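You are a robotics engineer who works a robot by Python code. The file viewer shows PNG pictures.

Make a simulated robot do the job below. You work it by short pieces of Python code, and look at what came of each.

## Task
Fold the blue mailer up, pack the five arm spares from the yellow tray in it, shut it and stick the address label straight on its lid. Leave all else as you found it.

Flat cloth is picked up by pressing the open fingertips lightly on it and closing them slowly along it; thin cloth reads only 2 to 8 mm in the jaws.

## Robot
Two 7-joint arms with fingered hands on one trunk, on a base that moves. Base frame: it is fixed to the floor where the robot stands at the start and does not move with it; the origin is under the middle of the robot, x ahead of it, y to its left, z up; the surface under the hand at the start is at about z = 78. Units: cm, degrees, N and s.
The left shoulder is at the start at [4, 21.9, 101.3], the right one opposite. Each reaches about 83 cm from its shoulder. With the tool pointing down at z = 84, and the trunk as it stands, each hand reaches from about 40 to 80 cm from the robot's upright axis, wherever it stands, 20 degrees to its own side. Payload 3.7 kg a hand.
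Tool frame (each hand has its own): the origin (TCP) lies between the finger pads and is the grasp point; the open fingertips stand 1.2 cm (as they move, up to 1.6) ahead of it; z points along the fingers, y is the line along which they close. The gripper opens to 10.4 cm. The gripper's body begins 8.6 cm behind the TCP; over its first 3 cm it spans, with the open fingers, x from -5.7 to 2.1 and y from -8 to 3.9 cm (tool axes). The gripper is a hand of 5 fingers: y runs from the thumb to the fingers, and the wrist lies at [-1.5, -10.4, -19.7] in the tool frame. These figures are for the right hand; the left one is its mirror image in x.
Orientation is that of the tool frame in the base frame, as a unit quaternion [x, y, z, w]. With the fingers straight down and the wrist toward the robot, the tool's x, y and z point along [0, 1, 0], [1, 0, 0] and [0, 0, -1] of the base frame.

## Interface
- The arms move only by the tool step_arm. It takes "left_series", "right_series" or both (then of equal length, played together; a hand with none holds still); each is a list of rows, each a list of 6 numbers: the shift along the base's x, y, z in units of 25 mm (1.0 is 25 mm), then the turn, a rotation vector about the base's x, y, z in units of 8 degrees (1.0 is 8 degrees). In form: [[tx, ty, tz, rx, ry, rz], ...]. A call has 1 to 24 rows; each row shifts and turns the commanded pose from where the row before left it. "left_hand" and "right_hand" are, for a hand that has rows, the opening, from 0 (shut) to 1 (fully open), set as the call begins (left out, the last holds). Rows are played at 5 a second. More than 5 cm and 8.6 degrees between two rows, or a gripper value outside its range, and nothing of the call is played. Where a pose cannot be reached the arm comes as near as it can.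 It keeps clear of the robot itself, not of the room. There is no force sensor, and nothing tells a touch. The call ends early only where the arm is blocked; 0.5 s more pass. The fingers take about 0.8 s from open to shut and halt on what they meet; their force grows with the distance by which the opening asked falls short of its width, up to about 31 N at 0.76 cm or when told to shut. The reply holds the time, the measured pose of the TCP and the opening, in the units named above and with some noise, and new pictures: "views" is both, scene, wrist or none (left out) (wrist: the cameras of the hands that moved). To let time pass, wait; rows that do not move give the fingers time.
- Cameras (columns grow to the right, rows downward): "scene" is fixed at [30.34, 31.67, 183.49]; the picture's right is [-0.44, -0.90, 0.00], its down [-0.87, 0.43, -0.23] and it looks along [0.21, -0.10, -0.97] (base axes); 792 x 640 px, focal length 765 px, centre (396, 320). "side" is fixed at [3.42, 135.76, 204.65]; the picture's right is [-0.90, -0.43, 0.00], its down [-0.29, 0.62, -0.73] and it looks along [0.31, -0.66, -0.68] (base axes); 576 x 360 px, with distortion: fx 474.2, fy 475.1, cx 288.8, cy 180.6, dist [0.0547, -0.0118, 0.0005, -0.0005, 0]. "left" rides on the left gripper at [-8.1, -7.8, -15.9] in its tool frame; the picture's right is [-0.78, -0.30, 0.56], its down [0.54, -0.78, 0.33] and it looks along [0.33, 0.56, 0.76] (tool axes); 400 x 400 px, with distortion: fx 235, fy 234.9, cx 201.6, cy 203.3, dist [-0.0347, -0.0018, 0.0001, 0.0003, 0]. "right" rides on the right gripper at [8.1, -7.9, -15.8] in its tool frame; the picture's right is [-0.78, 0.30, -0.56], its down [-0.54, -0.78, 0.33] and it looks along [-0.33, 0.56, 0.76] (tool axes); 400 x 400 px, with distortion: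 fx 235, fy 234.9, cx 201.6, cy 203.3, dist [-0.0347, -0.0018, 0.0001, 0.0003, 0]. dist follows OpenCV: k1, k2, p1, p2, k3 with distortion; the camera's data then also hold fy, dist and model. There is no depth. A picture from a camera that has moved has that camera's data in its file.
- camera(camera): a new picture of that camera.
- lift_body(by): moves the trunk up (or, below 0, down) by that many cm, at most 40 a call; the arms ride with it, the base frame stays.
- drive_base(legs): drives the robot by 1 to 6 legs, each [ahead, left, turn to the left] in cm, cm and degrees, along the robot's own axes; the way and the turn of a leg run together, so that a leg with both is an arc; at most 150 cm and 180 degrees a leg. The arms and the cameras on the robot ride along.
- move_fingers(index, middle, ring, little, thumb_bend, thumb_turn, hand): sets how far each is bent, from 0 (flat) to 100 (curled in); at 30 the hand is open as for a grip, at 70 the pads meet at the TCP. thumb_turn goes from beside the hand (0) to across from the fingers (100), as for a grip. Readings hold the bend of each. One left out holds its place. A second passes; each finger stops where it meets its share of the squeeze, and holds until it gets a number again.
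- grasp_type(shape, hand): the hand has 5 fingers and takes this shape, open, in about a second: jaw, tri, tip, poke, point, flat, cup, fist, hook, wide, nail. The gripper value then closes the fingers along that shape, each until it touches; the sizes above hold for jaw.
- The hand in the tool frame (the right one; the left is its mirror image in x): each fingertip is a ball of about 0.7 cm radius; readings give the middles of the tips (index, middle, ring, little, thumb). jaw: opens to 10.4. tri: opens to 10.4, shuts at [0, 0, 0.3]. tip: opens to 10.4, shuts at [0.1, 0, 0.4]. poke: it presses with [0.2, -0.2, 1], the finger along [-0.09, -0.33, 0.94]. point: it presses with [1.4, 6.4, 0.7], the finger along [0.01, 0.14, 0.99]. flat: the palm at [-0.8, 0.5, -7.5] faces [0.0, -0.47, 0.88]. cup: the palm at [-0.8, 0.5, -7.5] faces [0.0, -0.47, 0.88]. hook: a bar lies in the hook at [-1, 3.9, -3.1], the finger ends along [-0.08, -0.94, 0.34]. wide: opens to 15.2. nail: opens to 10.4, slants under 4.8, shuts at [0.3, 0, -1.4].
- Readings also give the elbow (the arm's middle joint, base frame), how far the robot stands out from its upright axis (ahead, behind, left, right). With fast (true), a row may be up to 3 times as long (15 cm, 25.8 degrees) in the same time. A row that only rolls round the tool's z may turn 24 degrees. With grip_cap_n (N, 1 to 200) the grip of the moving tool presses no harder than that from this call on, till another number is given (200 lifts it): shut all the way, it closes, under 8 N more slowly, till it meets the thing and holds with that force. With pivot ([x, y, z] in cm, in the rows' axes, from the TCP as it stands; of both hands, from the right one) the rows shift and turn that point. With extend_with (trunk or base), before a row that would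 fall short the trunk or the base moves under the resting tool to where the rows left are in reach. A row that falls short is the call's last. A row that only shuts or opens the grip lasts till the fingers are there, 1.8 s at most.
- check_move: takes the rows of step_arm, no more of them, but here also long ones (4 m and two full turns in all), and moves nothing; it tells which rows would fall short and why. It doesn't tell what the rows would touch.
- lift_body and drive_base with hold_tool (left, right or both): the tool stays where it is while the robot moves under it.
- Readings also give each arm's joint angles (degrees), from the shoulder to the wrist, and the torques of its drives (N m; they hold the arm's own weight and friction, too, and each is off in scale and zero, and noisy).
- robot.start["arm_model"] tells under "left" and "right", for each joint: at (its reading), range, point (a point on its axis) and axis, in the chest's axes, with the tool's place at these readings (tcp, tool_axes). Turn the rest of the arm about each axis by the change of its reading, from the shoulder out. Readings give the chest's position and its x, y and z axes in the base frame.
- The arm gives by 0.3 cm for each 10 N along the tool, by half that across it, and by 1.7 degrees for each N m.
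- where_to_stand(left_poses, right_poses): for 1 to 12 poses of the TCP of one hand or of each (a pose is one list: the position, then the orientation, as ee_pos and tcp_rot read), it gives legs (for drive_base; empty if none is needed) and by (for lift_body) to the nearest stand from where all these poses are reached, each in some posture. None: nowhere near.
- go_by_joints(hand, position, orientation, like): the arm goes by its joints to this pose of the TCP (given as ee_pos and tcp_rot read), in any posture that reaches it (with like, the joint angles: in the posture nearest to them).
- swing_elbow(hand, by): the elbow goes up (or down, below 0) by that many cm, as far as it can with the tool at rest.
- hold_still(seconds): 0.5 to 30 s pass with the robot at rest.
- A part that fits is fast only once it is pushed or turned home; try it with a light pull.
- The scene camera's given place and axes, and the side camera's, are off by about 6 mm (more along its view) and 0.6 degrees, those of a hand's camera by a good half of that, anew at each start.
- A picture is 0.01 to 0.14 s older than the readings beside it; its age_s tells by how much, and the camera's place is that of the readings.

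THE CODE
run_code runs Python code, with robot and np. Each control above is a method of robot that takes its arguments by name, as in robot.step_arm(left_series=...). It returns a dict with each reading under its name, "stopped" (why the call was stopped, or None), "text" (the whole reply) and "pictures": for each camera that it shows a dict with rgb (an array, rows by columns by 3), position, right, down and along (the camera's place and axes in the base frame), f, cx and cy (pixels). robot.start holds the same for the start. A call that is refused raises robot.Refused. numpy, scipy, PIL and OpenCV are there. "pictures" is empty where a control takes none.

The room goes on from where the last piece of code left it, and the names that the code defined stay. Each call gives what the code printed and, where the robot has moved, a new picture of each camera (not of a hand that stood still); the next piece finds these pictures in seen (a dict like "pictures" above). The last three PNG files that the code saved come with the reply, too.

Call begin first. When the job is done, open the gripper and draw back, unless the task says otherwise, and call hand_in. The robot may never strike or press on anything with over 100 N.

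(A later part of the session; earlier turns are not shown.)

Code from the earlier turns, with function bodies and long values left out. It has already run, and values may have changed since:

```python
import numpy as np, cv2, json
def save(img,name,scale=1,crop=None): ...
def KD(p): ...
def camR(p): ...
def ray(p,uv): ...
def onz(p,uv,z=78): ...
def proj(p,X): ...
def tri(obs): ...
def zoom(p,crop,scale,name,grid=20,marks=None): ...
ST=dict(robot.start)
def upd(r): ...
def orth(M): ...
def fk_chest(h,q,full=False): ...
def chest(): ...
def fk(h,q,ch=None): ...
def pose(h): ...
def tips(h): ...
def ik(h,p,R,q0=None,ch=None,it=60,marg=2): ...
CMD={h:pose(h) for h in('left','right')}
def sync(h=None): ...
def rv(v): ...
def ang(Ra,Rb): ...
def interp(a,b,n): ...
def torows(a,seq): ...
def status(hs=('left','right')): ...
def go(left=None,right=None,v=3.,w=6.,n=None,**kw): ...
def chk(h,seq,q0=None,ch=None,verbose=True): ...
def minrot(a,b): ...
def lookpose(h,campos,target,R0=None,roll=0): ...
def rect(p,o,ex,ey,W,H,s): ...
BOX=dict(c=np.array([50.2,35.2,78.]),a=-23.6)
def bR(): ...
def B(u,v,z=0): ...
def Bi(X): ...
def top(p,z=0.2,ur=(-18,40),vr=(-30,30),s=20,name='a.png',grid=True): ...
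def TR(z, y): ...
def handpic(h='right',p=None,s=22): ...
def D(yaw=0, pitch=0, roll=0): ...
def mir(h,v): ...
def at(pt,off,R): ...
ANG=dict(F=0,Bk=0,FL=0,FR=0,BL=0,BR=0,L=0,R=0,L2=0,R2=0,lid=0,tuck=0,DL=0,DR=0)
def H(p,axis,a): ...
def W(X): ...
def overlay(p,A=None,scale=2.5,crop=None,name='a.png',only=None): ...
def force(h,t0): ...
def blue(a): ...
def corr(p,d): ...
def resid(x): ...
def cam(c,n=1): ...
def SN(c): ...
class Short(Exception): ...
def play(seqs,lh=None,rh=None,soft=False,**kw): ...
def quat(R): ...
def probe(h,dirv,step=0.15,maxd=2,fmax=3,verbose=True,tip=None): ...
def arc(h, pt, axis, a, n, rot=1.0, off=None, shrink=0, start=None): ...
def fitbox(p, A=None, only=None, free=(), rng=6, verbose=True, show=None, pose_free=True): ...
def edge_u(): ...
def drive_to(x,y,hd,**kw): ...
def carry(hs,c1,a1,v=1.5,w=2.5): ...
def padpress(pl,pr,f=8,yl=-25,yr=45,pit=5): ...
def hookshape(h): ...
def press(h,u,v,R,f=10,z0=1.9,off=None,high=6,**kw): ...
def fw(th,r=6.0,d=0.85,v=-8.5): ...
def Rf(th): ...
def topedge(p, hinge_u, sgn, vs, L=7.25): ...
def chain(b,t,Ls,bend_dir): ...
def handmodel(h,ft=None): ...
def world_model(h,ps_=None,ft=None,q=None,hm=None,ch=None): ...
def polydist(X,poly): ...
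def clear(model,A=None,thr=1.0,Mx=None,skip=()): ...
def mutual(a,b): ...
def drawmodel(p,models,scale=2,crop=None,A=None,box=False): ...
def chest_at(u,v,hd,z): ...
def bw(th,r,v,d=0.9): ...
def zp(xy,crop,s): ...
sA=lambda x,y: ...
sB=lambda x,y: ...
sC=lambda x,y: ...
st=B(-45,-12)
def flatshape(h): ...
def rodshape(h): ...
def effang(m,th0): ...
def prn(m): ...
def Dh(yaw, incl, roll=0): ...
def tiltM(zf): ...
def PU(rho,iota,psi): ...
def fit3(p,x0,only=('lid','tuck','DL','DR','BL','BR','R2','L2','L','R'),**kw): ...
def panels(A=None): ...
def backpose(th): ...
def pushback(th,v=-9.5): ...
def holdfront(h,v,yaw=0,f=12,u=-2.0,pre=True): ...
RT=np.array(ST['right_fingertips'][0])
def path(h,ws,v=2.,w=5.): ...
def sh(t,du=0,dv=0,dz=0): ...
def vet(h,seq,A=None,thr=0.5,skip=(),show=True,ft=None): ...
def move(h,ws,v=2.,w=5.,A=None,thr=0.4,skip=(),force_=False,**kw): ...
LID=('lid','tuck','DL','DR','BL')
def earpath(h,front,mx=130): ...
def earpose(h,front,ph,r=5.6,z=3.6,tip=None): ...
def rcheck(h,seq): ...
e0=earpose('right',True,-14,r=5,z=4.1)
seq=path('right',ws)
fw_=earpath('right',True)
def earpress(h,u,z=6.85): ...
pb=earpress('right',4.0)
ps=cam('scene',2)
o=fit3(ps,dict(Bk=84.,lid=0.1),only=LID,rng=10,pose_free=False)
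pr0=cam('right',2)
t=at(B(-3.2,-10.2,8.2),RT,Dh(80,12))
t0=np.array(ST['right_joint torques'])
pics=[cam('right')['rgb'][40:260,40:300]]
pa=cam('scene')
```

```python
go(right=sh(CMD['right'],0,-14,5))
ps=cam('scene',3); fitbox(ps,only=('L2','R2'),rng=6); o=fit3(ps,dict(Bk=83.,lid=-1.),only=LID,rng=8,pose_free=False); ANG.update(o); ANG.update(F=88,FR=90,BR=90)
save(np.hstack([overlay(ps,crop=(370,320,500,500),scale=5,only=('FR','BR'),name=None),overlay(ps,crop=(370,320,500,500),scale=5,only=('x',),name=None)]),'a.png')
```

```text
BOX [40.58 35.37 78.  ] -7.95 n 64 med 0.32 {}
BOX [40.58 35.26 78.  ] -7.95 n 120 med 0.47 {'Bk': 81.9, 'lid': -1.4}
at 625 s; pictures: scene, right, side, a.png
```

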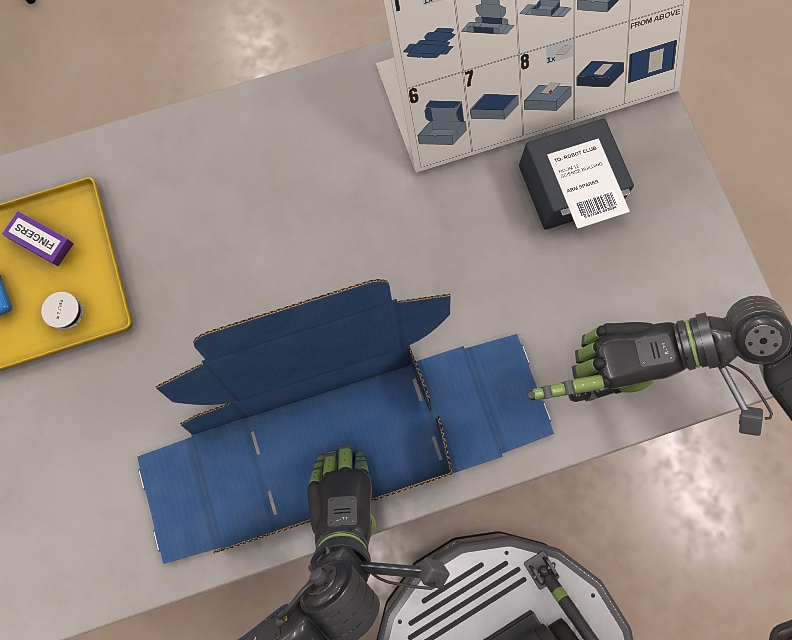

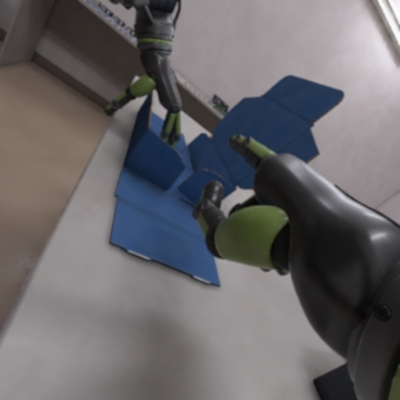

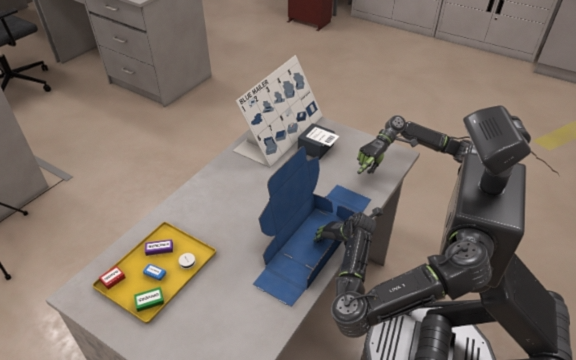

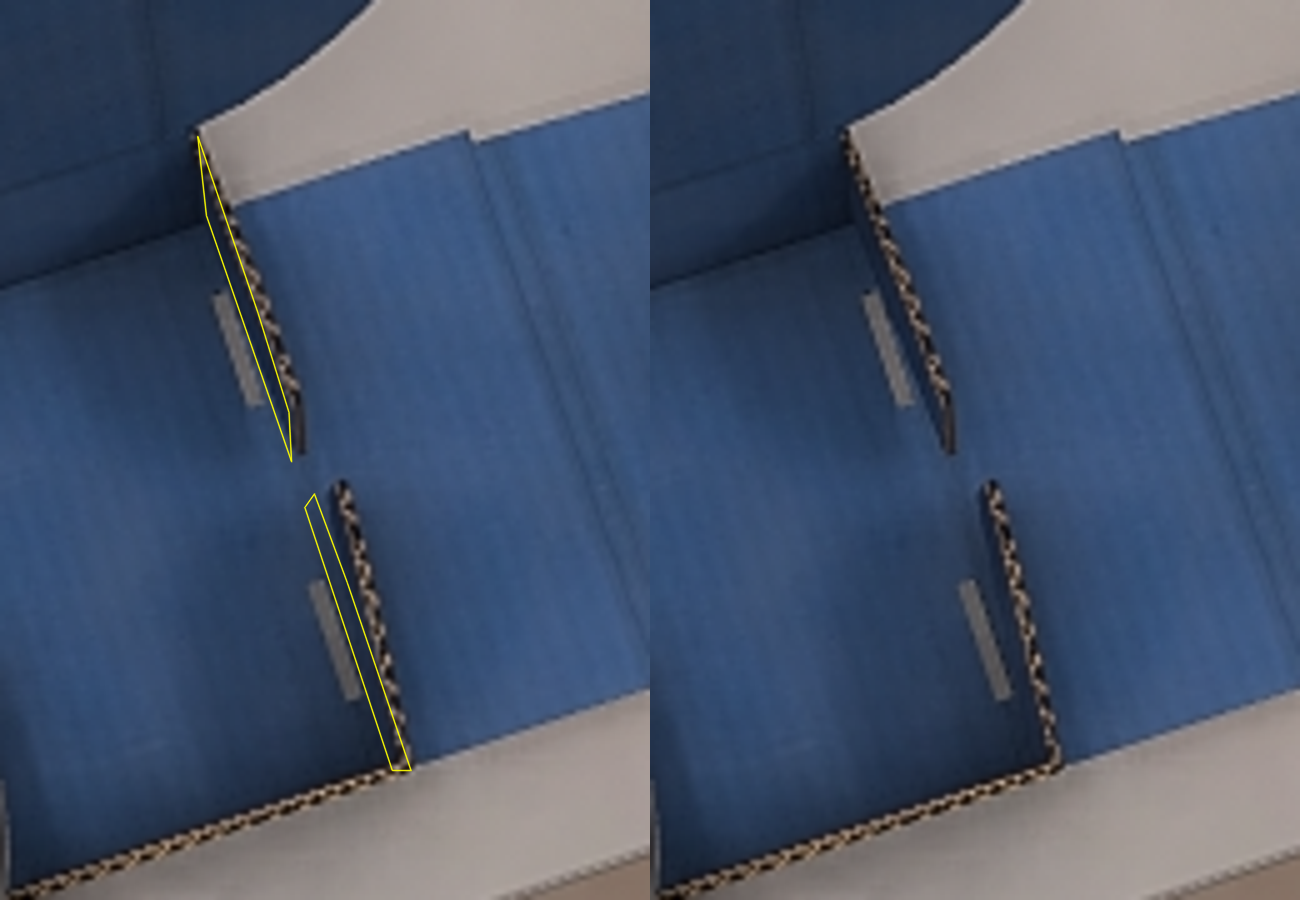

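```python
ANG.update(FR=84,BR=88)
def earagain(h,front,mx,p0=66):
    e=earpose(h,front,p0,r=5.8,z=3.0); s=1 if h=='left' else -1
    move(h,[sh(e,0,3*s,1),e]); play({h:[earpose(h,front,p,r=5.8,z=3.0) for p in list(np.arange(p0+6,mx,6))+[mx]*2]})
    play({h:[earpose(h,front,p,r=5.8,z=3.0) for p in np.arange(mx-8,p0,-8)]}); go(**{h:sh(CMD[h],0,3*s,1)})
earagain('right',False,135); ANG['BR']=97; earagain('right',True,122)
go(right=sh(CMD['right'],0,-8,8))
ps=cam('scene',3); fitbox(ps,only=('L2','R2'),rng=6); o=fit3(ps,dict(Bk=80.,lid=-1.),only=LID,rng=8,pose_free=False); ANG.update(o); ANG.update(F=82,FR=95,BR=96)
save(np.hstack([overlay(ps,crop=(370,320,500,500),scale=5,only=('FR','BR','F'),name=None),overlay(ps,crop=(370,320,500,500),scale=5,only=('x',),name=None)]),'a.png')
```

```text
vet right ik 0.00 {} other (13.0, 'index3', 'index2') printer 11.6
vet right ik 0.00 {} other (12.0, 'index3', 'index2') printer 13.9
BOX [40.61 35.35 78.  ] -7.96 n 66 med 0.28 {}
BOX [40.61 35.25 78.  ] -7.96 n 120 med 0.48 {'Bk': 79.5, 'lid': -1.4}
at 646 s; pictures: scene, right, side, a.png
```

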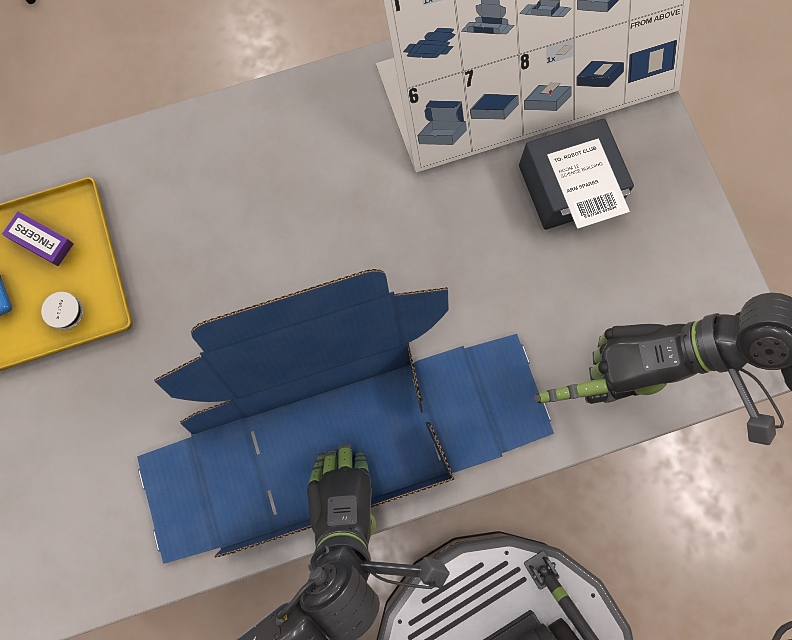

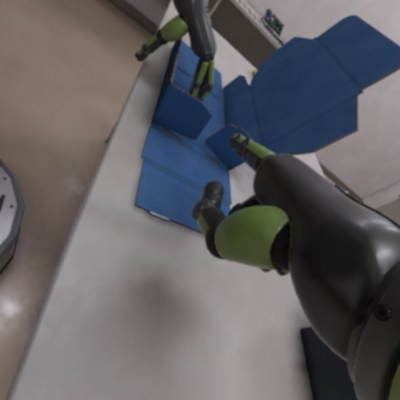

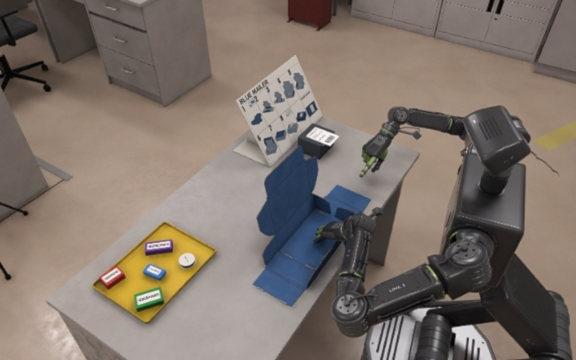

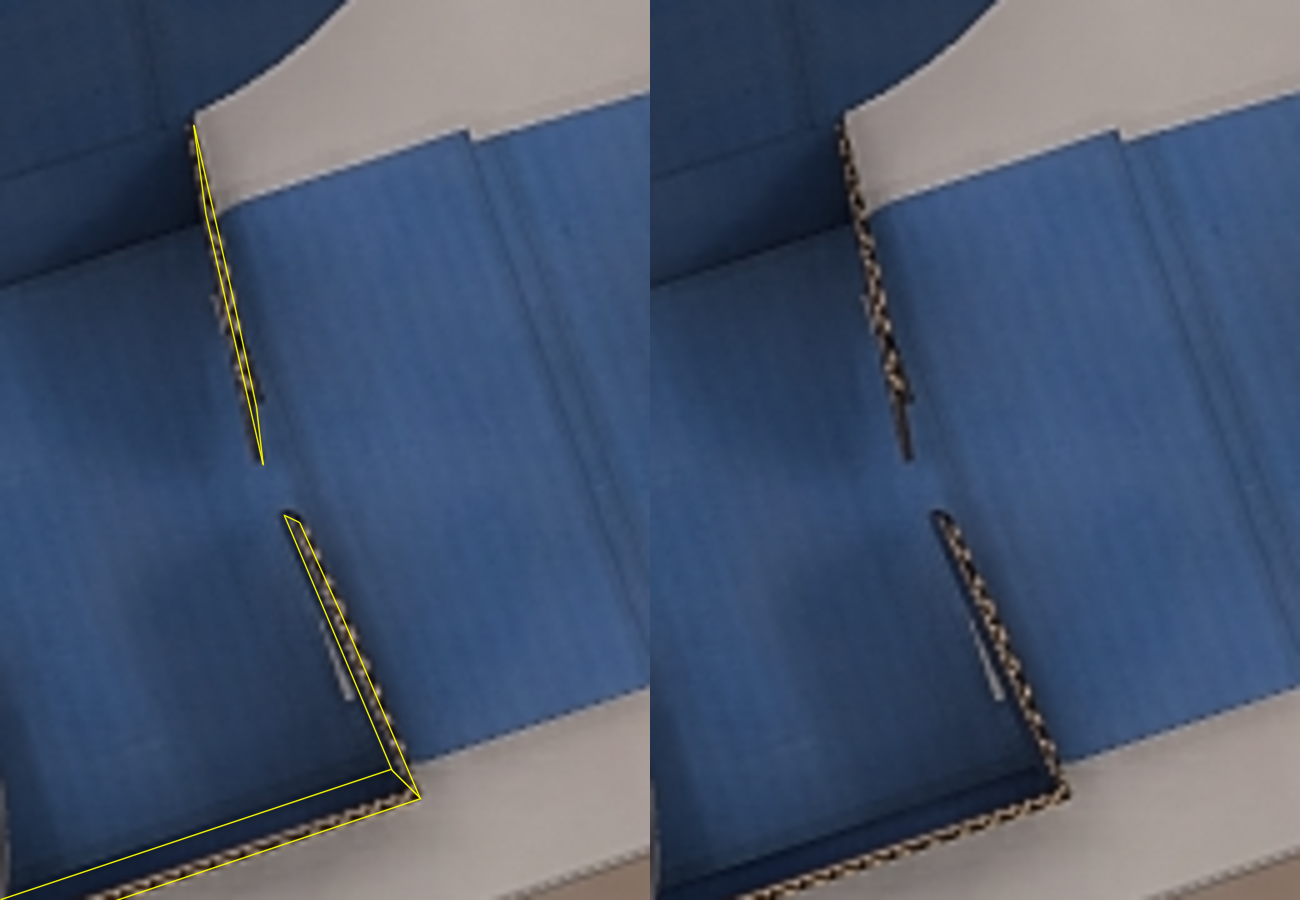

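```python
go(left=(CMD['left'][0]+[0,0,9],None),v=2)
go(left=(B(-12,8,20),D(-25,10)),right=(B(-12,-32,20),D(40,10)))
upd(robot.grasp_type(shape='jaw',hand='right'))
st=B(-48,10); drive_to(st[0],st[1],BOX['a']-10)
rodshape('left'); status(); print(Bi(pose('left')[0]),Bi(pose('right')[0]))
ps=cam('scene',2); fitbox(ps,only=('L2','R2'),rng=6)
```

```text
EXTRA {'right hand out of reach, approached as far as the arm can': 'row 6 (row 6: joint 4 at its end (1 is at the shoulder); short by 1.5 cm and 4.0 degrees)'}
STOPPED None
left p [30.23 43.7  96.51] err [ 0.39 -1.14 -1.49] 2.4deg w 9.74 q [ 80  60 -63 137  71 -71  42]
right p [26.38  4.56 94.96] err [ 2.08 -0.66 -3.04] 9.3deg w 5.3 q [-17  69  41 144  90 -73   8]
Traceback (most recent call last):
  File "code74", line 3, in <module>
    go(left=(B(-12,8,20),D(-25,10)),right=(B(-12,-32,20),D(40,10)))
    ~~^^^^^^^^^^^^^^^^^^^^^^^^^^^^^^^^^^^^^^^^^^^^^^^^^^^^^^^^^^^^^
  File "code4", line 41, in go
    return play({h:interp(CMD[h],t,n) for h,t in T.items()},**kw)
  File "code17", line 21, in play
    if not soft: raise Short()
                 ^^^^^^^^^^^^^
Short
at 652 s; pictures: scene, right, left, side
```

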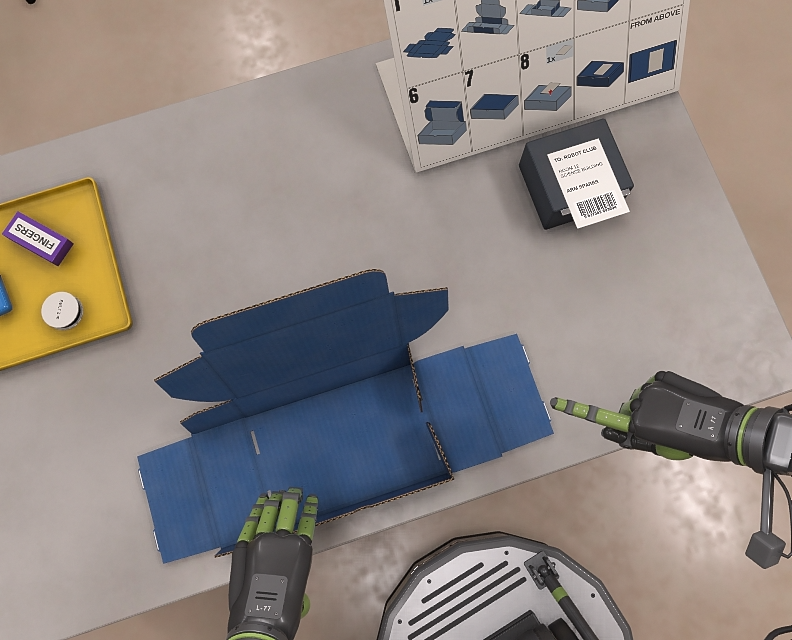

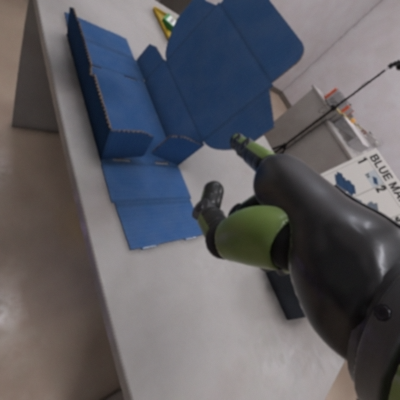

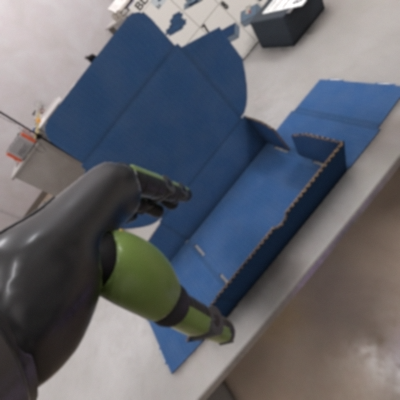

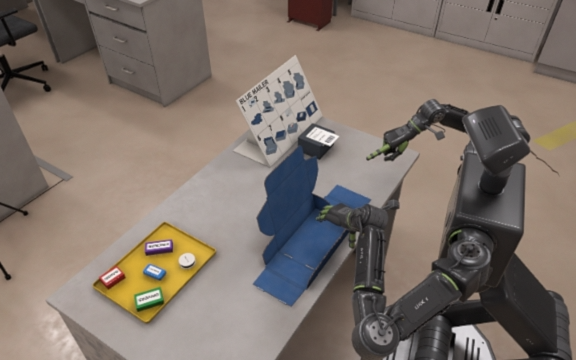

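```python
sync(); go(right=(B(-4,-33,20),D(45,10))); print(ST['left_elbow'],ST['right_elbow'])
upd(robot.grasp_type(shape='jaw',hand='right'))
st=B(-48,10); drive_to(st[0],st[1],BOX['a']-10)
print(Bi(pose('left')[0]),Bi(pose('right')[0]))
rodshape('left'); status(); print(ST['left_elbow'],ST['right_elbow'],ST['chest position'])
ps=cam('scene',2); fitbox(ps,only=('L2','R2'),rng=6)
```

```text
[9.63, 77.91, 106.41] [2.0, -24.82, 105.4]
stand [-5.86, 51.5, -18.4] None
[-7.39 15.3  18.44] [-16.61 -24.47  20.  ]
left [5.0, 100.0, 100.0, 100.0, 98.0, 87.0] [[-1.08, 9.05, -1.82], [1.0, -0.67, -5.7], [2.56, -1.05, -6.26], [3.76, -0.95, -6.74], [-1.82, 3.09, -2.69]]
left p [35.42 51.44 96.44] err [0.01 0.01 0.  ] 0.1deg w 4.54 q [ 80  60 -63 137  71 -71  42]
right p [20.79 13.34 98.  ] err [0.01 0.02 0.  ] 0.2deg w 9.79 q [-12  84  34 133  92 -64  10]
[29.69, 91.13, 106.22] [-17.97, -0.87, 105.51] [-5.76, 51.71, 108.11]
BOX [40.6  35.04 78.  ] -8.00 n 52 med 0.29 {}
at 664 s; pictures: scene, right, left, side
```

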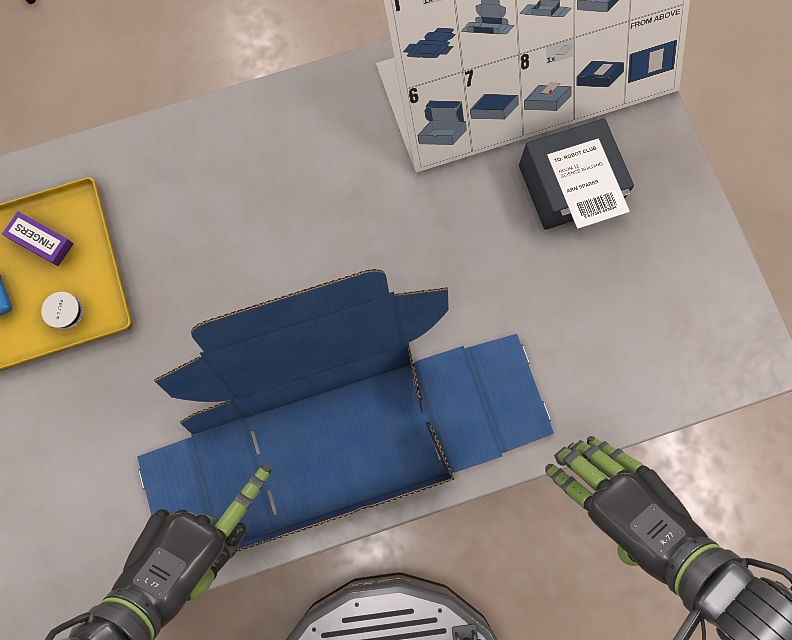

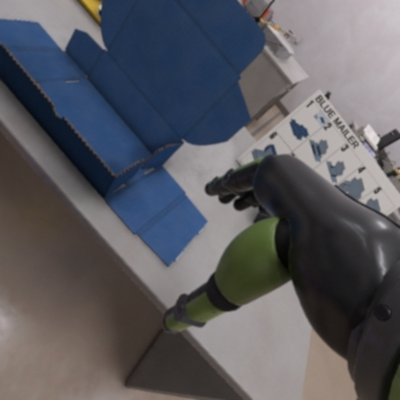

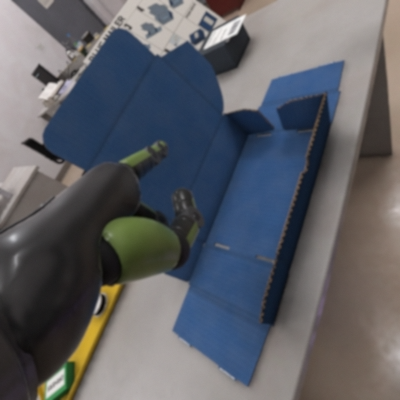

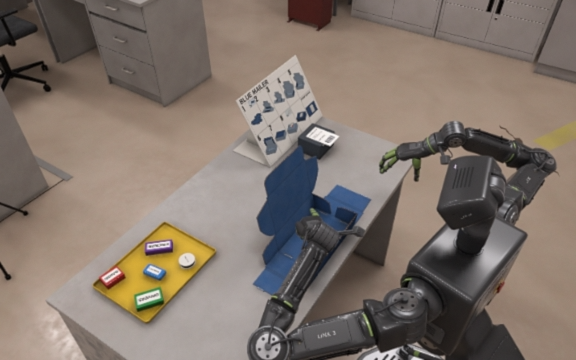

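```python
BOX['c']=np.array([40.61,35.3,78.]); BOX['a']=-7.96
upd(robot.move_fingers(index=0,hand='left')); LTIP=np.array(ST['left_fingertips'][0]); print(LTIP)
move('left',[at(B(0,28,14),LTIP,Dh(-75,30))],v=3,w=6)
o=np.array([-0.3,5.9,0.35])
move('right',[at(B(-2.4,1,12),o,D(15,-3)),at(B(-2.4,1,4),o,D(15,-3))],v=3,w=6,rh=1)
holdfront('right',1,15,u=-2.4,pre=False); status()
ps=cam('scene',2); fitbox(ps,only=('R2','L2','lid','tuck','DL','DR'),rng=4)
e0=earpose('left',False,-22); sq=path('left',[sh(e0,0,6,4),e0]); vet('left',sq)
bp=[earpose('left',False,p,r=5.7,z=3.2) for p in list(np.arange(-16,135,6))+[135]*2]; vet('left',bp,skip=('BL',),thr=0.8); print(rcheck('left',sq+bp))
```

```text
[-1.27  9.59 -2.5 ]
vet left ik 0.01 {} other (31.7, 'index3', 'index3') printer 52.1
vet right ik 4.70 {} other (24.7, 'index1', 'index3') printer 32.1
Traceback (most recent call last):
  File "code76", line 6, in <module>
    move('right',[at(B(-2.4,1,12),o,D(15,-3)),at(B(-2.4,1,4),o,D(15,-3))],v=3,w=6,rh=1)
    ~~~~^^^^^^^^^^^^^^^^^^^^^^^^^^^^^^^^^^^^^^^^^^^^^^^^^^^^^^^^^^^^^^^^^^^^^^^^^^^^^^^
  File "code65", line 23, in move
    if not vet(h,seq,A,thr,skip) and not force_: raise Short('path not clear')
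                                                 ^^^^^^^^^^^^^^^^^^^^^^^^^^^^^
Short: path not clear
at 671 s; pictures: scene, left, side
```

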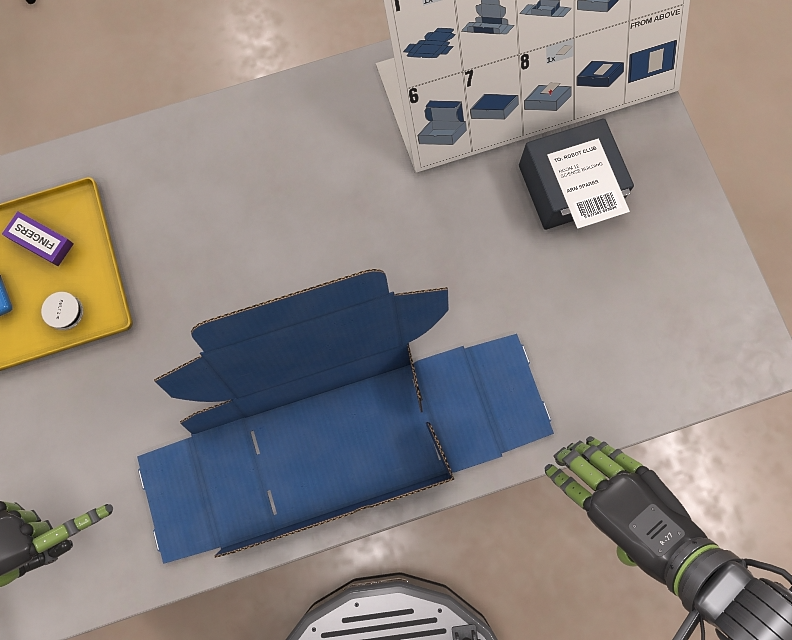

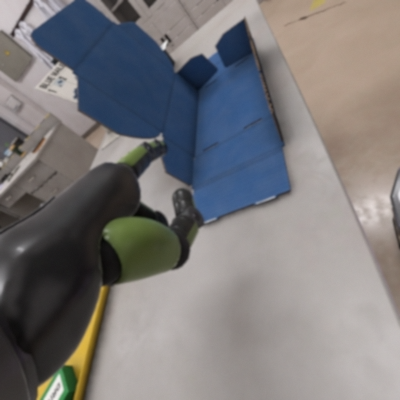

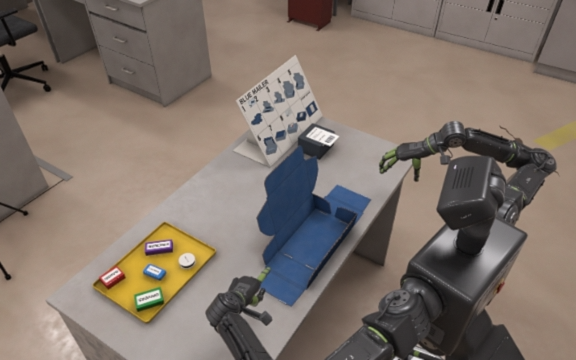

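```python
def joints_to(h,t,like):
    q,e=ik(h,*t,like,it=200); print('like',q.round(),'%.2f'%e)
    r=upd(robot.go_by_joints(hand=h,position=[float(x) for x in t[0]],orientation=quat(t[1]),like=[float(x) for x in q])); CMD[h]=t; status([h]); print(r['stopped'])
joints_to('right',(B(-13,-18,21),D(25,5)),[75,50,-75,125,45,-80,55])
move('right',[at(B(-2.4,1,12),o,D(15,-3)),at(B(-2.4,1,4),o,D(15,-3))],v=3,w=6,rh=1)
holdfront('right',1,15,u=-2.4,pre=False); status()
ps=cam('scene',2); fitbox(ps,only=('R2','L2','lid','tuck','DL','DR'),rng=4)
e0=earpose('left',False,-22); sq=path('left',[sh(e0,0,6,4),e0]); vet('left',sq)
bp=[earpose('left',False,p,r=5.7,z=3.2) for p in list(np.arange(-16,135,6))+[135]*2]; vet('left',bp,skip=('BL',),thr=0.8); print(rcheck('left',sq+bp))
```

```text
like [ 85.  73. -62. 130.  87. -70.  24.] 0.00
right p [25.21 19.26 98.95] err [-0.03 -0.01 -0.05] 0.3deg w 9.79 q [ 80  73 -57 131  87 -70  24]
None
vet right ik 0.00 {} other (24.7, 'index1', 'index3') printer 33.0
hold right True [1.13 1.05 1.46] [-2.4   1.    0.25]
left p [44.67 71.89 87.51] err [ 0.01 -0.09 -0.05] 0.4deg w 5.1 q [ 63  86 -67 100 131 -59 -65]
right p [32.62 36.36 79.62] err [0.11 0.16 0.71] 1.5deg w 9.73 q [ 70  33 -86 122  40 -78  65]
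BOX [40.62 35.26 78.  ] -7.99 n 177 med 0.49 {}
vet left ik 0.01 {} other (18.7, 'index3', 'index2') printer 54.1
vet left ik 0.01 {} other (7.5, 'index3', 'index2') printer 47.5
True
at 688 s; pictures: scene, right, side
```

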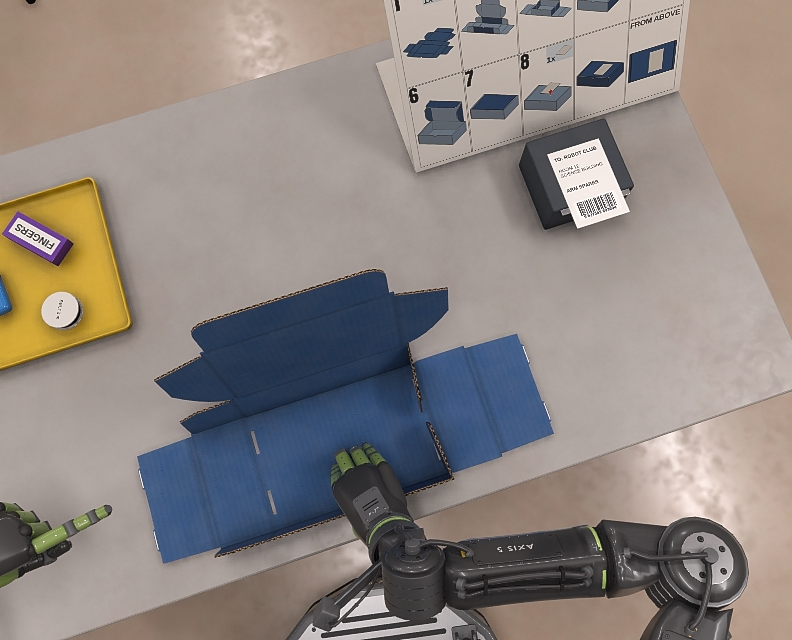

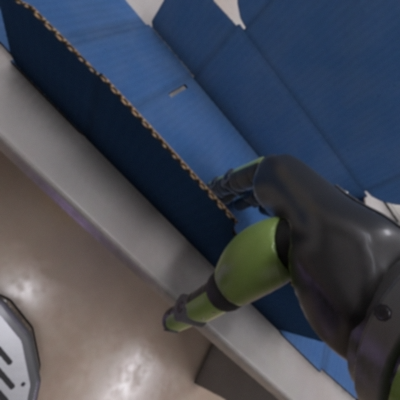

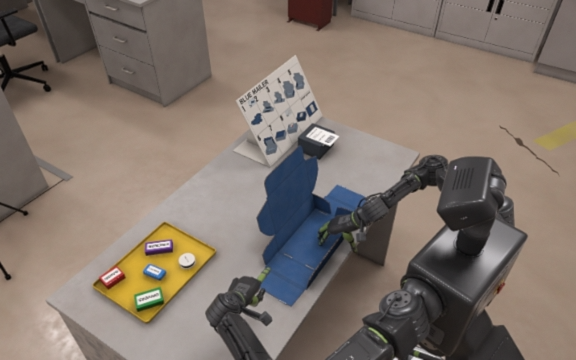

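```python
play({'left':sq}); play({'left':bp}); play({'left':[earpose('left',False,p,r=5.7,z=3.2) for p in np.arange(127,70,-8)]}); go(left=sh(CMD['left'],-1,5,2)); ANG['BL']=96
e0=earpose('left',True,-22,r=5.4,z=3.8); sq=path('left',[sh(e0,3,7,2),sh(e0,0,6,1),e0]); ok=vet('left',sq)
fp=[earpose('left',True,p,r=np.interp(p,[60,132],[5.4,5.9]),z=np.interp(p,[60,132],[3.8,3.1])) for p in list(np.arange(-16,132,6))+[132]*2]; ok&=vet('left',fp,skip=('FL',),thr=0.8); ok&=rcheck('left',sq+fp)
if ok:
    play({'left':sq}); play({'left':fp}); play({'left':[earpose('left',True,p,r=5.9,z=3.1) for p in np.arange(124,70,-8)]}); go(left=sh(CMD['left'],2,10,6)); ANG['FL']=95
ps=cam('scene',3); fitbox(ps,only=('L2','R2'),rng=4); o=fit3(ps,dict(Bk=78.,lid=-1.),only=('lid','tuck','DL','DR'),rng=8,pose_free=False); ANG.update(o); ANG['F']=80
overlay(ps,crop=(120,240,570,580),scale=3,only=('FR','BR','F','FL','BL'))
```

```text
vet left ik 0.01 {} other (15.0, 'index3', 'index1') printer 59.4
vet left ik 0.02 {} other (5.1, 'index3', 'index2') printer 49.9
BOX [40.62 35.09 78.  ] -7.97 n 69 med 0.27 {}
BOX [40.62 35.24 78.  ] -7.97 n 107 med 0.45 {'Bk': 76.8, 'lid': -1.6}
at 720 s; pictures: scene, left, side, a.png
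```

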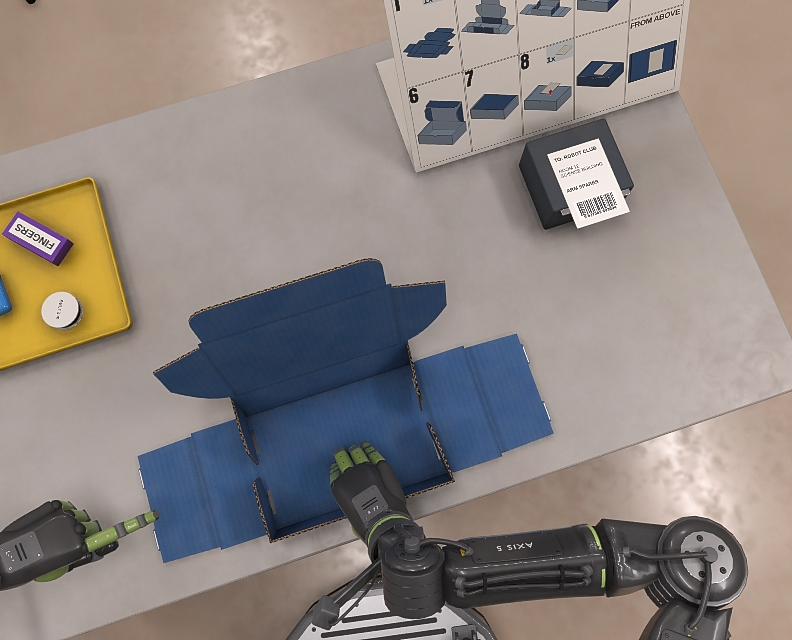

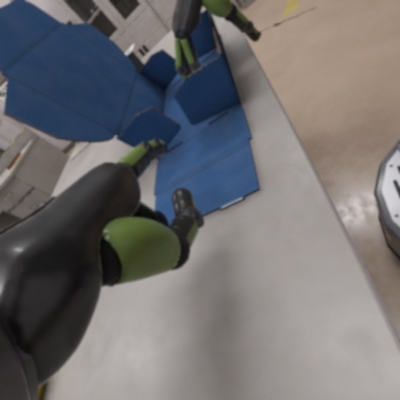

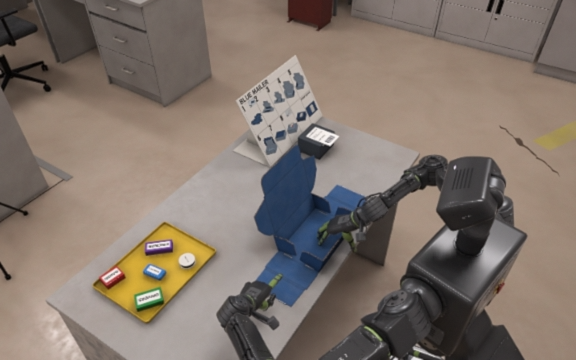

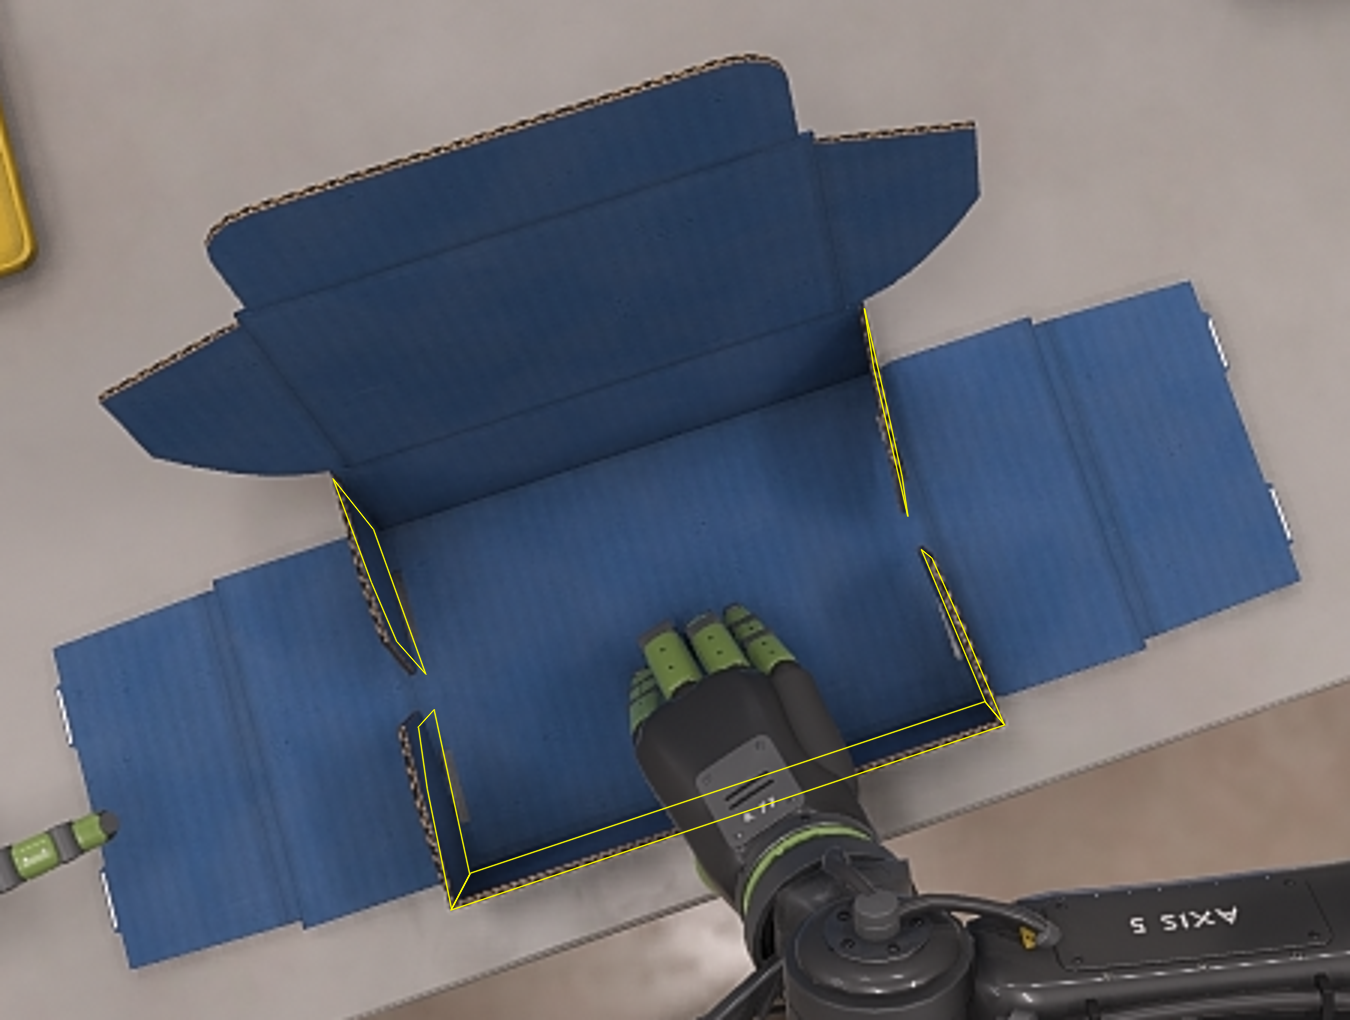

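```python
ANG.update(FL=89,BL=92,F=81)
earagain('left',True,139); ANG.update(FL=94,F=78)
# front wall, pushed from outside near its left end
def fwp(th,v=10,r=5.8): 
    t=np.radians(th); return at(B(-7.95-r*np.cos(t)-0.9*np.sin(t),v,0.2+r*np.sin(t)-0.9*np.cos(t)),LTIP,Dh(-55,25))
move('left',[sh(fwp(62),2,9,2),sh(fwp(62),0,6,0),fwp(62)])
play({'left':[fwp(t) for t in list(np.arange(66,94,3))+[94]*2]}); play({'left':[fwp(t) for t in (88,80,72)]}); ANG['F']=88
def bwp(th,v=9.8,r=6.3): return at(bw(th,r,v),LTIP,Dh(-100,22))
move('left',[sh(CMD['left'],0,9,2),sh(bwp(64),-8,14,4),sh(bwp(64),0,11,2),bwp(64)],v=2.5,w=6)
play({'left':[bwp(t) for t in list(np.arange(68,89,3))+[89]*2]}); pa=cam('scene'); play({'left':[bwp(t) for t in (82,74,68)]}); go(left=sh(CMD['left'],0,11,3))
ps=cam('scene',3); fitbox(ps,only=('L2','R2'),rng=4); print(fit3(pa,dict(Bk=88.,lid=-1.),only=('lid','tuck','DL','DR'),rng=8,pose_free=False)); o=fit3(ps,dict(Bk=86.,lid=-1.),only=('lid','tuck','DL','DR'),rng=8,pose_free=False); ANG.update(o)
overlay(ps,crop=(120,240,570,580),scale=3,only=('FR','BR','F','FL','BL','tuck'))
```

```text
vet left ik 0.00 {} other (11.6, 'index3', 'index2') printer 55.8
vet left ik 0.86 {} other (8.8, 'index3', 'thumb1') printer 54.6
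Traceback (most recent call last):
  File "code79", line 7, in <module>
    move('left',[sh(fwp(62),2,9,2),sh(fwp(62),0,6,0),fwp(62)])
    ~~~~^^^^^^^^^^^^^^^^^^^^^^^^^^^^^^^^^^^^^^^^^^^^^^^^^^^^^^
  File "code65", line 23, in move
    if not vet(h,seq,A,thr,skip) and not force_: raise Short('path not clear')
                                                 ^^^^^^^^^^^^^^^^^^^^^^^^^^^^^
Short: path not clear
at 732 s; pictures: scene, left, side
```

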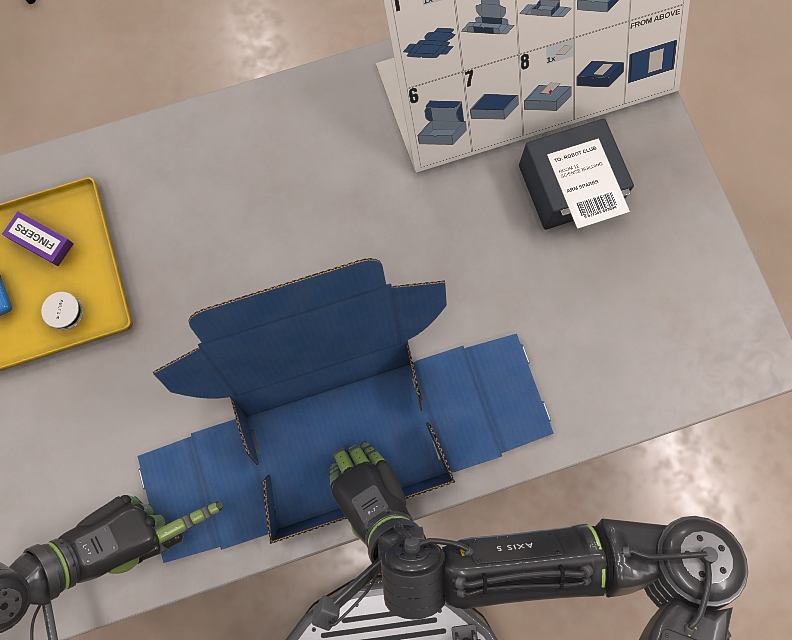

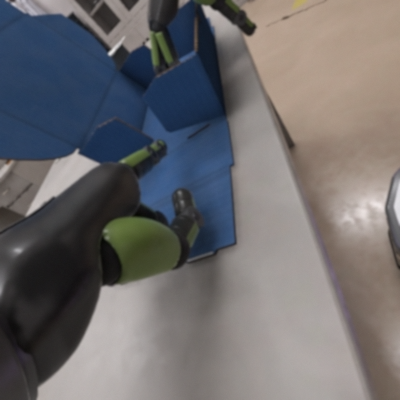

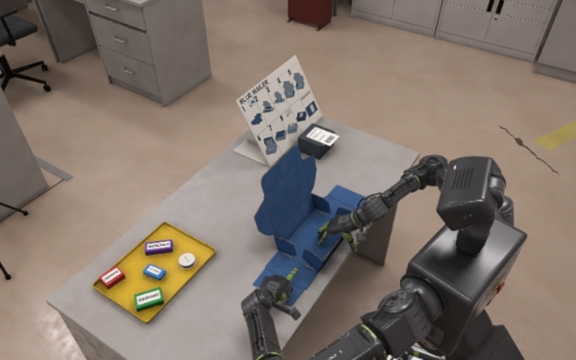

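```python
def fwp(th,v=10,r=5.8): 
    t=np.radians(th); return at(B(-7.95-r*np.cos(t)-0.9*np.sin(t),v,0.2+r*np.sin(t)-0.9*np.cos(t)),LTIP,Dh(-72,25))
move('left',[sh(fwp(66),2,7,1),sh(fwp(66),0,4,0),fwp(66)])
play({'left':[fwp(t) for t in list(np.arange(69,94,3))+[94]*2]}); play({'left':[fwp(t) for t in (88,80,72)]}); ANG['F']=88
def bwp(th,v=9.8,r=6.3): return at(bw(th,r,v),LTIP,Dh(-100,22))
move('left',[sh(CMD['left'],0,7,1),sh(bwp(64),-8,12,3),sh(bwp(64),0,11,2),bwp(64)],v=2.5,w=6)
play({'left':[bwp(t) for t in list(np.arange(68,89,3))+[89]*2]}); pa=cam('scene'); play({'left':[bwp(t) for t in (82,74,68)]}); go(left=sh(CMD['left'],0,11,3))
ps=cam('scene',3); fitbox(ps,only=('L2','R2'),rng=4); print(fit3(pa,dict(Bk=88.,lid=-1.),only=('lid','tuck','DL','DR'),rng=8,pose_free=False)); o=fit3(ps,dict(Bk=86.,lid=-1.),only=('lid','tuck','DL','DR'),rng=8,pose_free=False); ANG.update(o)
overlay(ps,crop=(120,240,570,580),scale=3,only=('FR','BR','F','FL','BL','tuck'))
```

```text
vet left ik 0.02 {} other (8.7, 'index3', 'thumb1') printer 54.4
vet left ik 0.81 {} other (10.5, 'index3', 'palm') printer 46.9
Traceback (most recent call last):
  File "code80", line 7, in <module>
    move('left',[sh(CMD['left'],0,7,1),sh(bwp(64),-8,12,3),sh(bwp(64),0,11,2),bwp(64)],v=2.5,w=6)
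    ~~~~^^^^^^^^^^^^^^^^^^^^^^^^^^^^^^^^^^^^^^^^^^^^^^^^^^^^^^^^^^^^^^^^^^^^^^^^^^^^^^^^^^^^^^^^^
  File "code65", line 23, in move
    if not vet(h,seq,A,thr,skip) and not force_: raise Short('path not clear')
                                                 ^^^^^^^^^^^^^^^^^^^^^^^^^^^^^
Short: path not clear
at 741 s; pictures: scene, left, side
```

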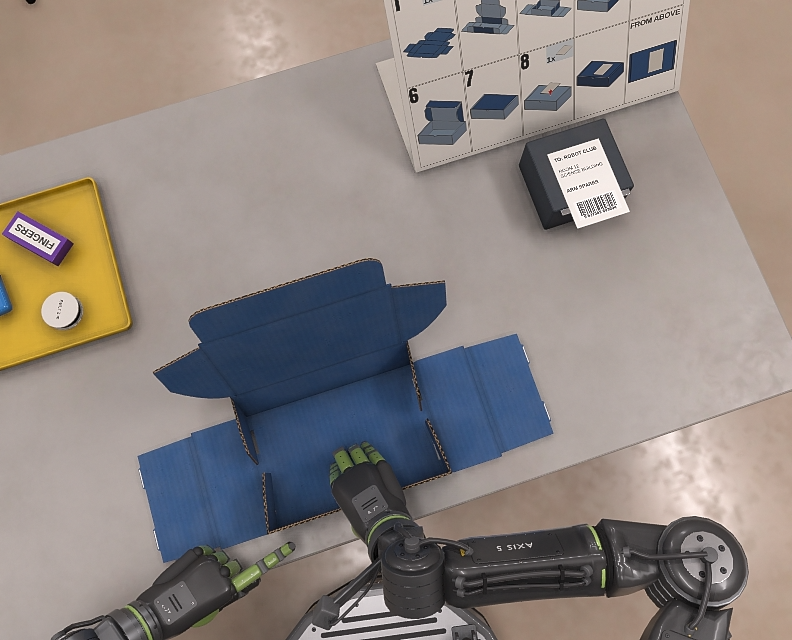

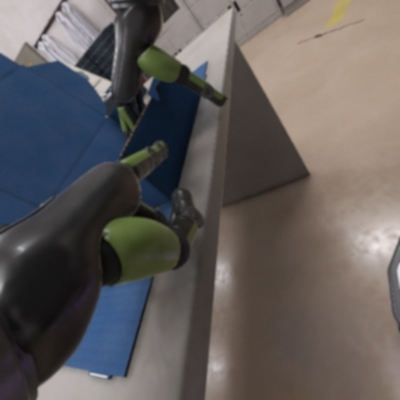

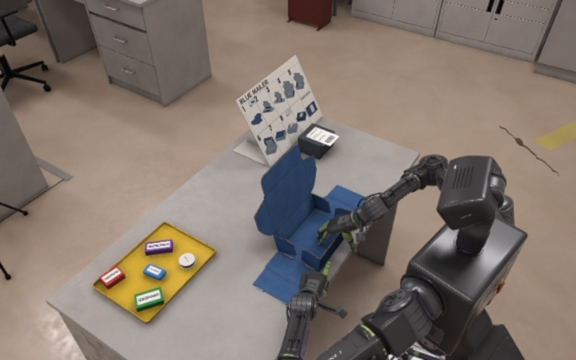

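```python
def vet(h,seq,A=None,thr=0.5,skip=(),show=True,ft=None):
    o='left' if h=='right' else 'right'; mo=world_model(o,q=ST[o+'_joint angles']); hm=handmodel(h,ft); q=np.array(ST[h+'_joint angles']); worst={}; mm=(99,); pp=99; ee=0; qq=q
    for t in seq:
        q,e=ik(h,*t,q,marg=0.5)
        if e>ee: ee=e; qq=q
        m=world_model(h,t,hm=hm,q=q)
        for k,v in clear(m,A,thr,skip=skip).items(): worst[k]=min(worst.get(k,9),v)
        mm=min(mm,mutual(m,mo)); pp=min(pp,prn(m))
    if show: print('vet',h,'ik %.2f'%ee,qq.round() if ee>0.3 else '',worst,'other',mm,'printer',pp)
    reach=ee<0.3 or rcheck(h,seq)
    return reach and not worst and mm[0]>1.5 and pp>1.5
move('left',[sh(CMD['left'],0,6,1),at(B(-2,20,8),LTIP,Dh(-80,20)),sh(bwp(64),0,11,1),bwp(64)],v=2.5,w=6)
play({'left':[bwp(t) for t in list(np.arange(68,89,3))+[89]*2]}); pa=cam('scene'); play({'left':[bwp(t) for t in (82,74,68)]}); go(left=sh(CMD['left'],0,11,1))
ps=cam('scene',3); fitbox(ps,only=('L2','R2'),rng=4); print(fit3(pa,dict(Bk=88.,lid=-1.),only=('lid','tuck','DL','DR'),rng=8,pose_free=False)); o=fit3(ps,dict(Bk=86.,lid=-1.),only=('lid','tuck','DL','DR'),rng=8,pose_free=False); ANG.update(o)
overlay(ps,crop=(120,240,570,580),scale=3,only=('FR','BR','F','FL','BL','tuck')); status()
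```

```text
vet left ik 1.33 [  75.   24.  -69.    2.  127. -101. -114.] {} other (10.2, 'index3', 'palm') printer 46.9
left hand would fall short: row 15 (row 15: the arm is stretched; short by 0.8 cm and 1.0 degrees; another posture of the arm reaches the last pose; with extend_with the robot looks for a place from which the rows are in reach)
left fingertips at the last pose, as now bent (base frame): [[53.5, 43.3, 83.2], [58.9, 52.9, 82.8], [60.4, 52.9, 83.3], [61.6, 52.7, 83.6], [54.8, 49.4, 81.3]]
Traceback (most recent call last):
  File "code81", line 13, in <module>
    move('left',[sh(CMD['left'],0,6,1),at(B(-2,20,8),LTIP,Dh(-80,20)),sh(bwp(64),0,11,1),bwp(64)],v=2.5,w=6)
    ~~~~^^^^^^^^^^^^^^^^^^^^^^^^^^^^^^^^^^^^^^^^^^^^^^^^^^^^^^^^^^^^^^^^^^^^^^^^^^^^^^^^^^^^^^^^^^^^^^^^^^^^
  File "code65", line 23, in move
    if not vet(h,seq,A,thr,skip) and not force_: raise Short('path not clear')
                                                 ^^^^^^^^^^^^^^^^^^^^^^^^^^^^^
Short: path not clear
at 743 s; pictures: scene, side
```

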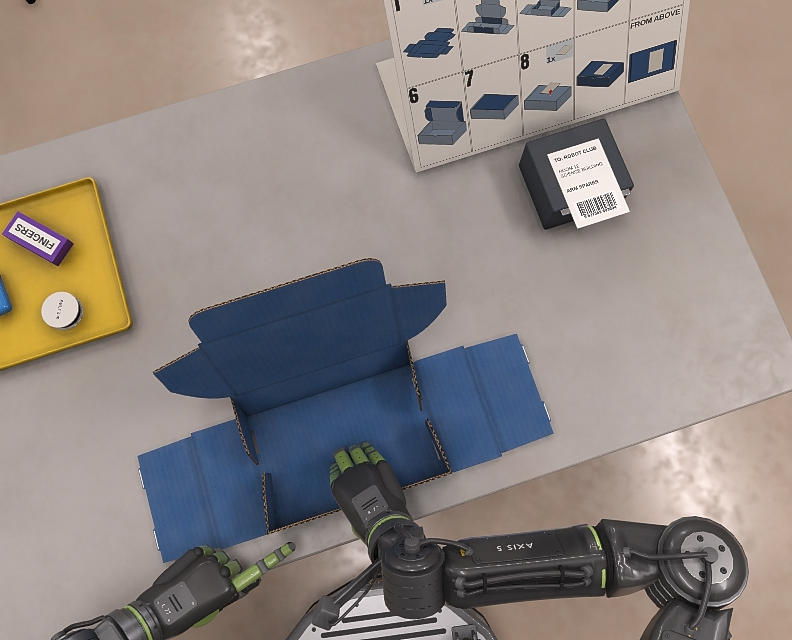

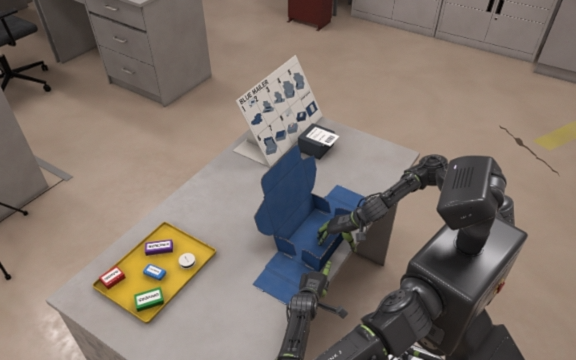

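```python
def bwp(th,v=10.2,r=6.0): return at(bw(th,r,v),LTIP,Dh(-np.interp(th,[66,89],[86,96]),24))
move('left',[sh(CMD['left'],0,6,1),at(B(-2,17,6),LTIP,Dh(-80,22)),sh(bwp(66),0,6,0),bwp(66)],v=2.5,w=6)
play({'left':[bwp(t) for t in list(np.arange(69,89,3))+[89]*2]}); pa=cam('scene'); play({'left':[bwp(t) for t in (82,74,68)]}); go(left=sh(CMD['left'],0,6,0)); go(left=sh(CMD['left'],-9,6,2))
ps=cam('scene',3); fitbox(ps,only=('L2','R2'),rng=4); print(fit3(pa,dict(Bk=88.,lid=-1.),only=('lid','tuck','DL','DR'),rng=8,pose_free=False)); o=fit3(ps,dict(Bk=86.,lid=-1.),only=('lid','tuck','DL','DR'),rng=8,pose_free=False); ANG.update(o)
overlay(ps,crop=(120,240,570,580),scale=3,only=('FR','BR','F','FL','BL','tuck')); status()
```

```text
vet left ik 0.02  {'DL:index1': 0.3, 'DL:index2': 0.4} other (10.2, 'index3', 'palm') printer 47.3
Traceback (most recent call last):
  File "code82", line 3, in <module>
    move('left',[sh(CMD['left'],0,6,1),at(B(-2,17,6),LTIP,Dh(-80,22)),sh(bwp(66),0,6,0),bwp(66)],v=2.5,w=6)
    ~~~~^^^^^^^^^^^^^^^^^^^^^^^^^^^^^^^^^^^^^^^^^^^^^^^^^^^^^^^^^^^^^^^^^^^^^^^^^^^^^^^^^^^^^^^^^^^^^^^^^^^
  File "code65", line 23, in move
    if not vet(h,seq,A,thr,skip) and not force_: raise Short('path not clear')
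                                                 ^^^^^^^^^^^^^^^^^^^^^^^^^^^^^
Short: path not clear
at 743 s; pictures: none, as the robot has not moved
```

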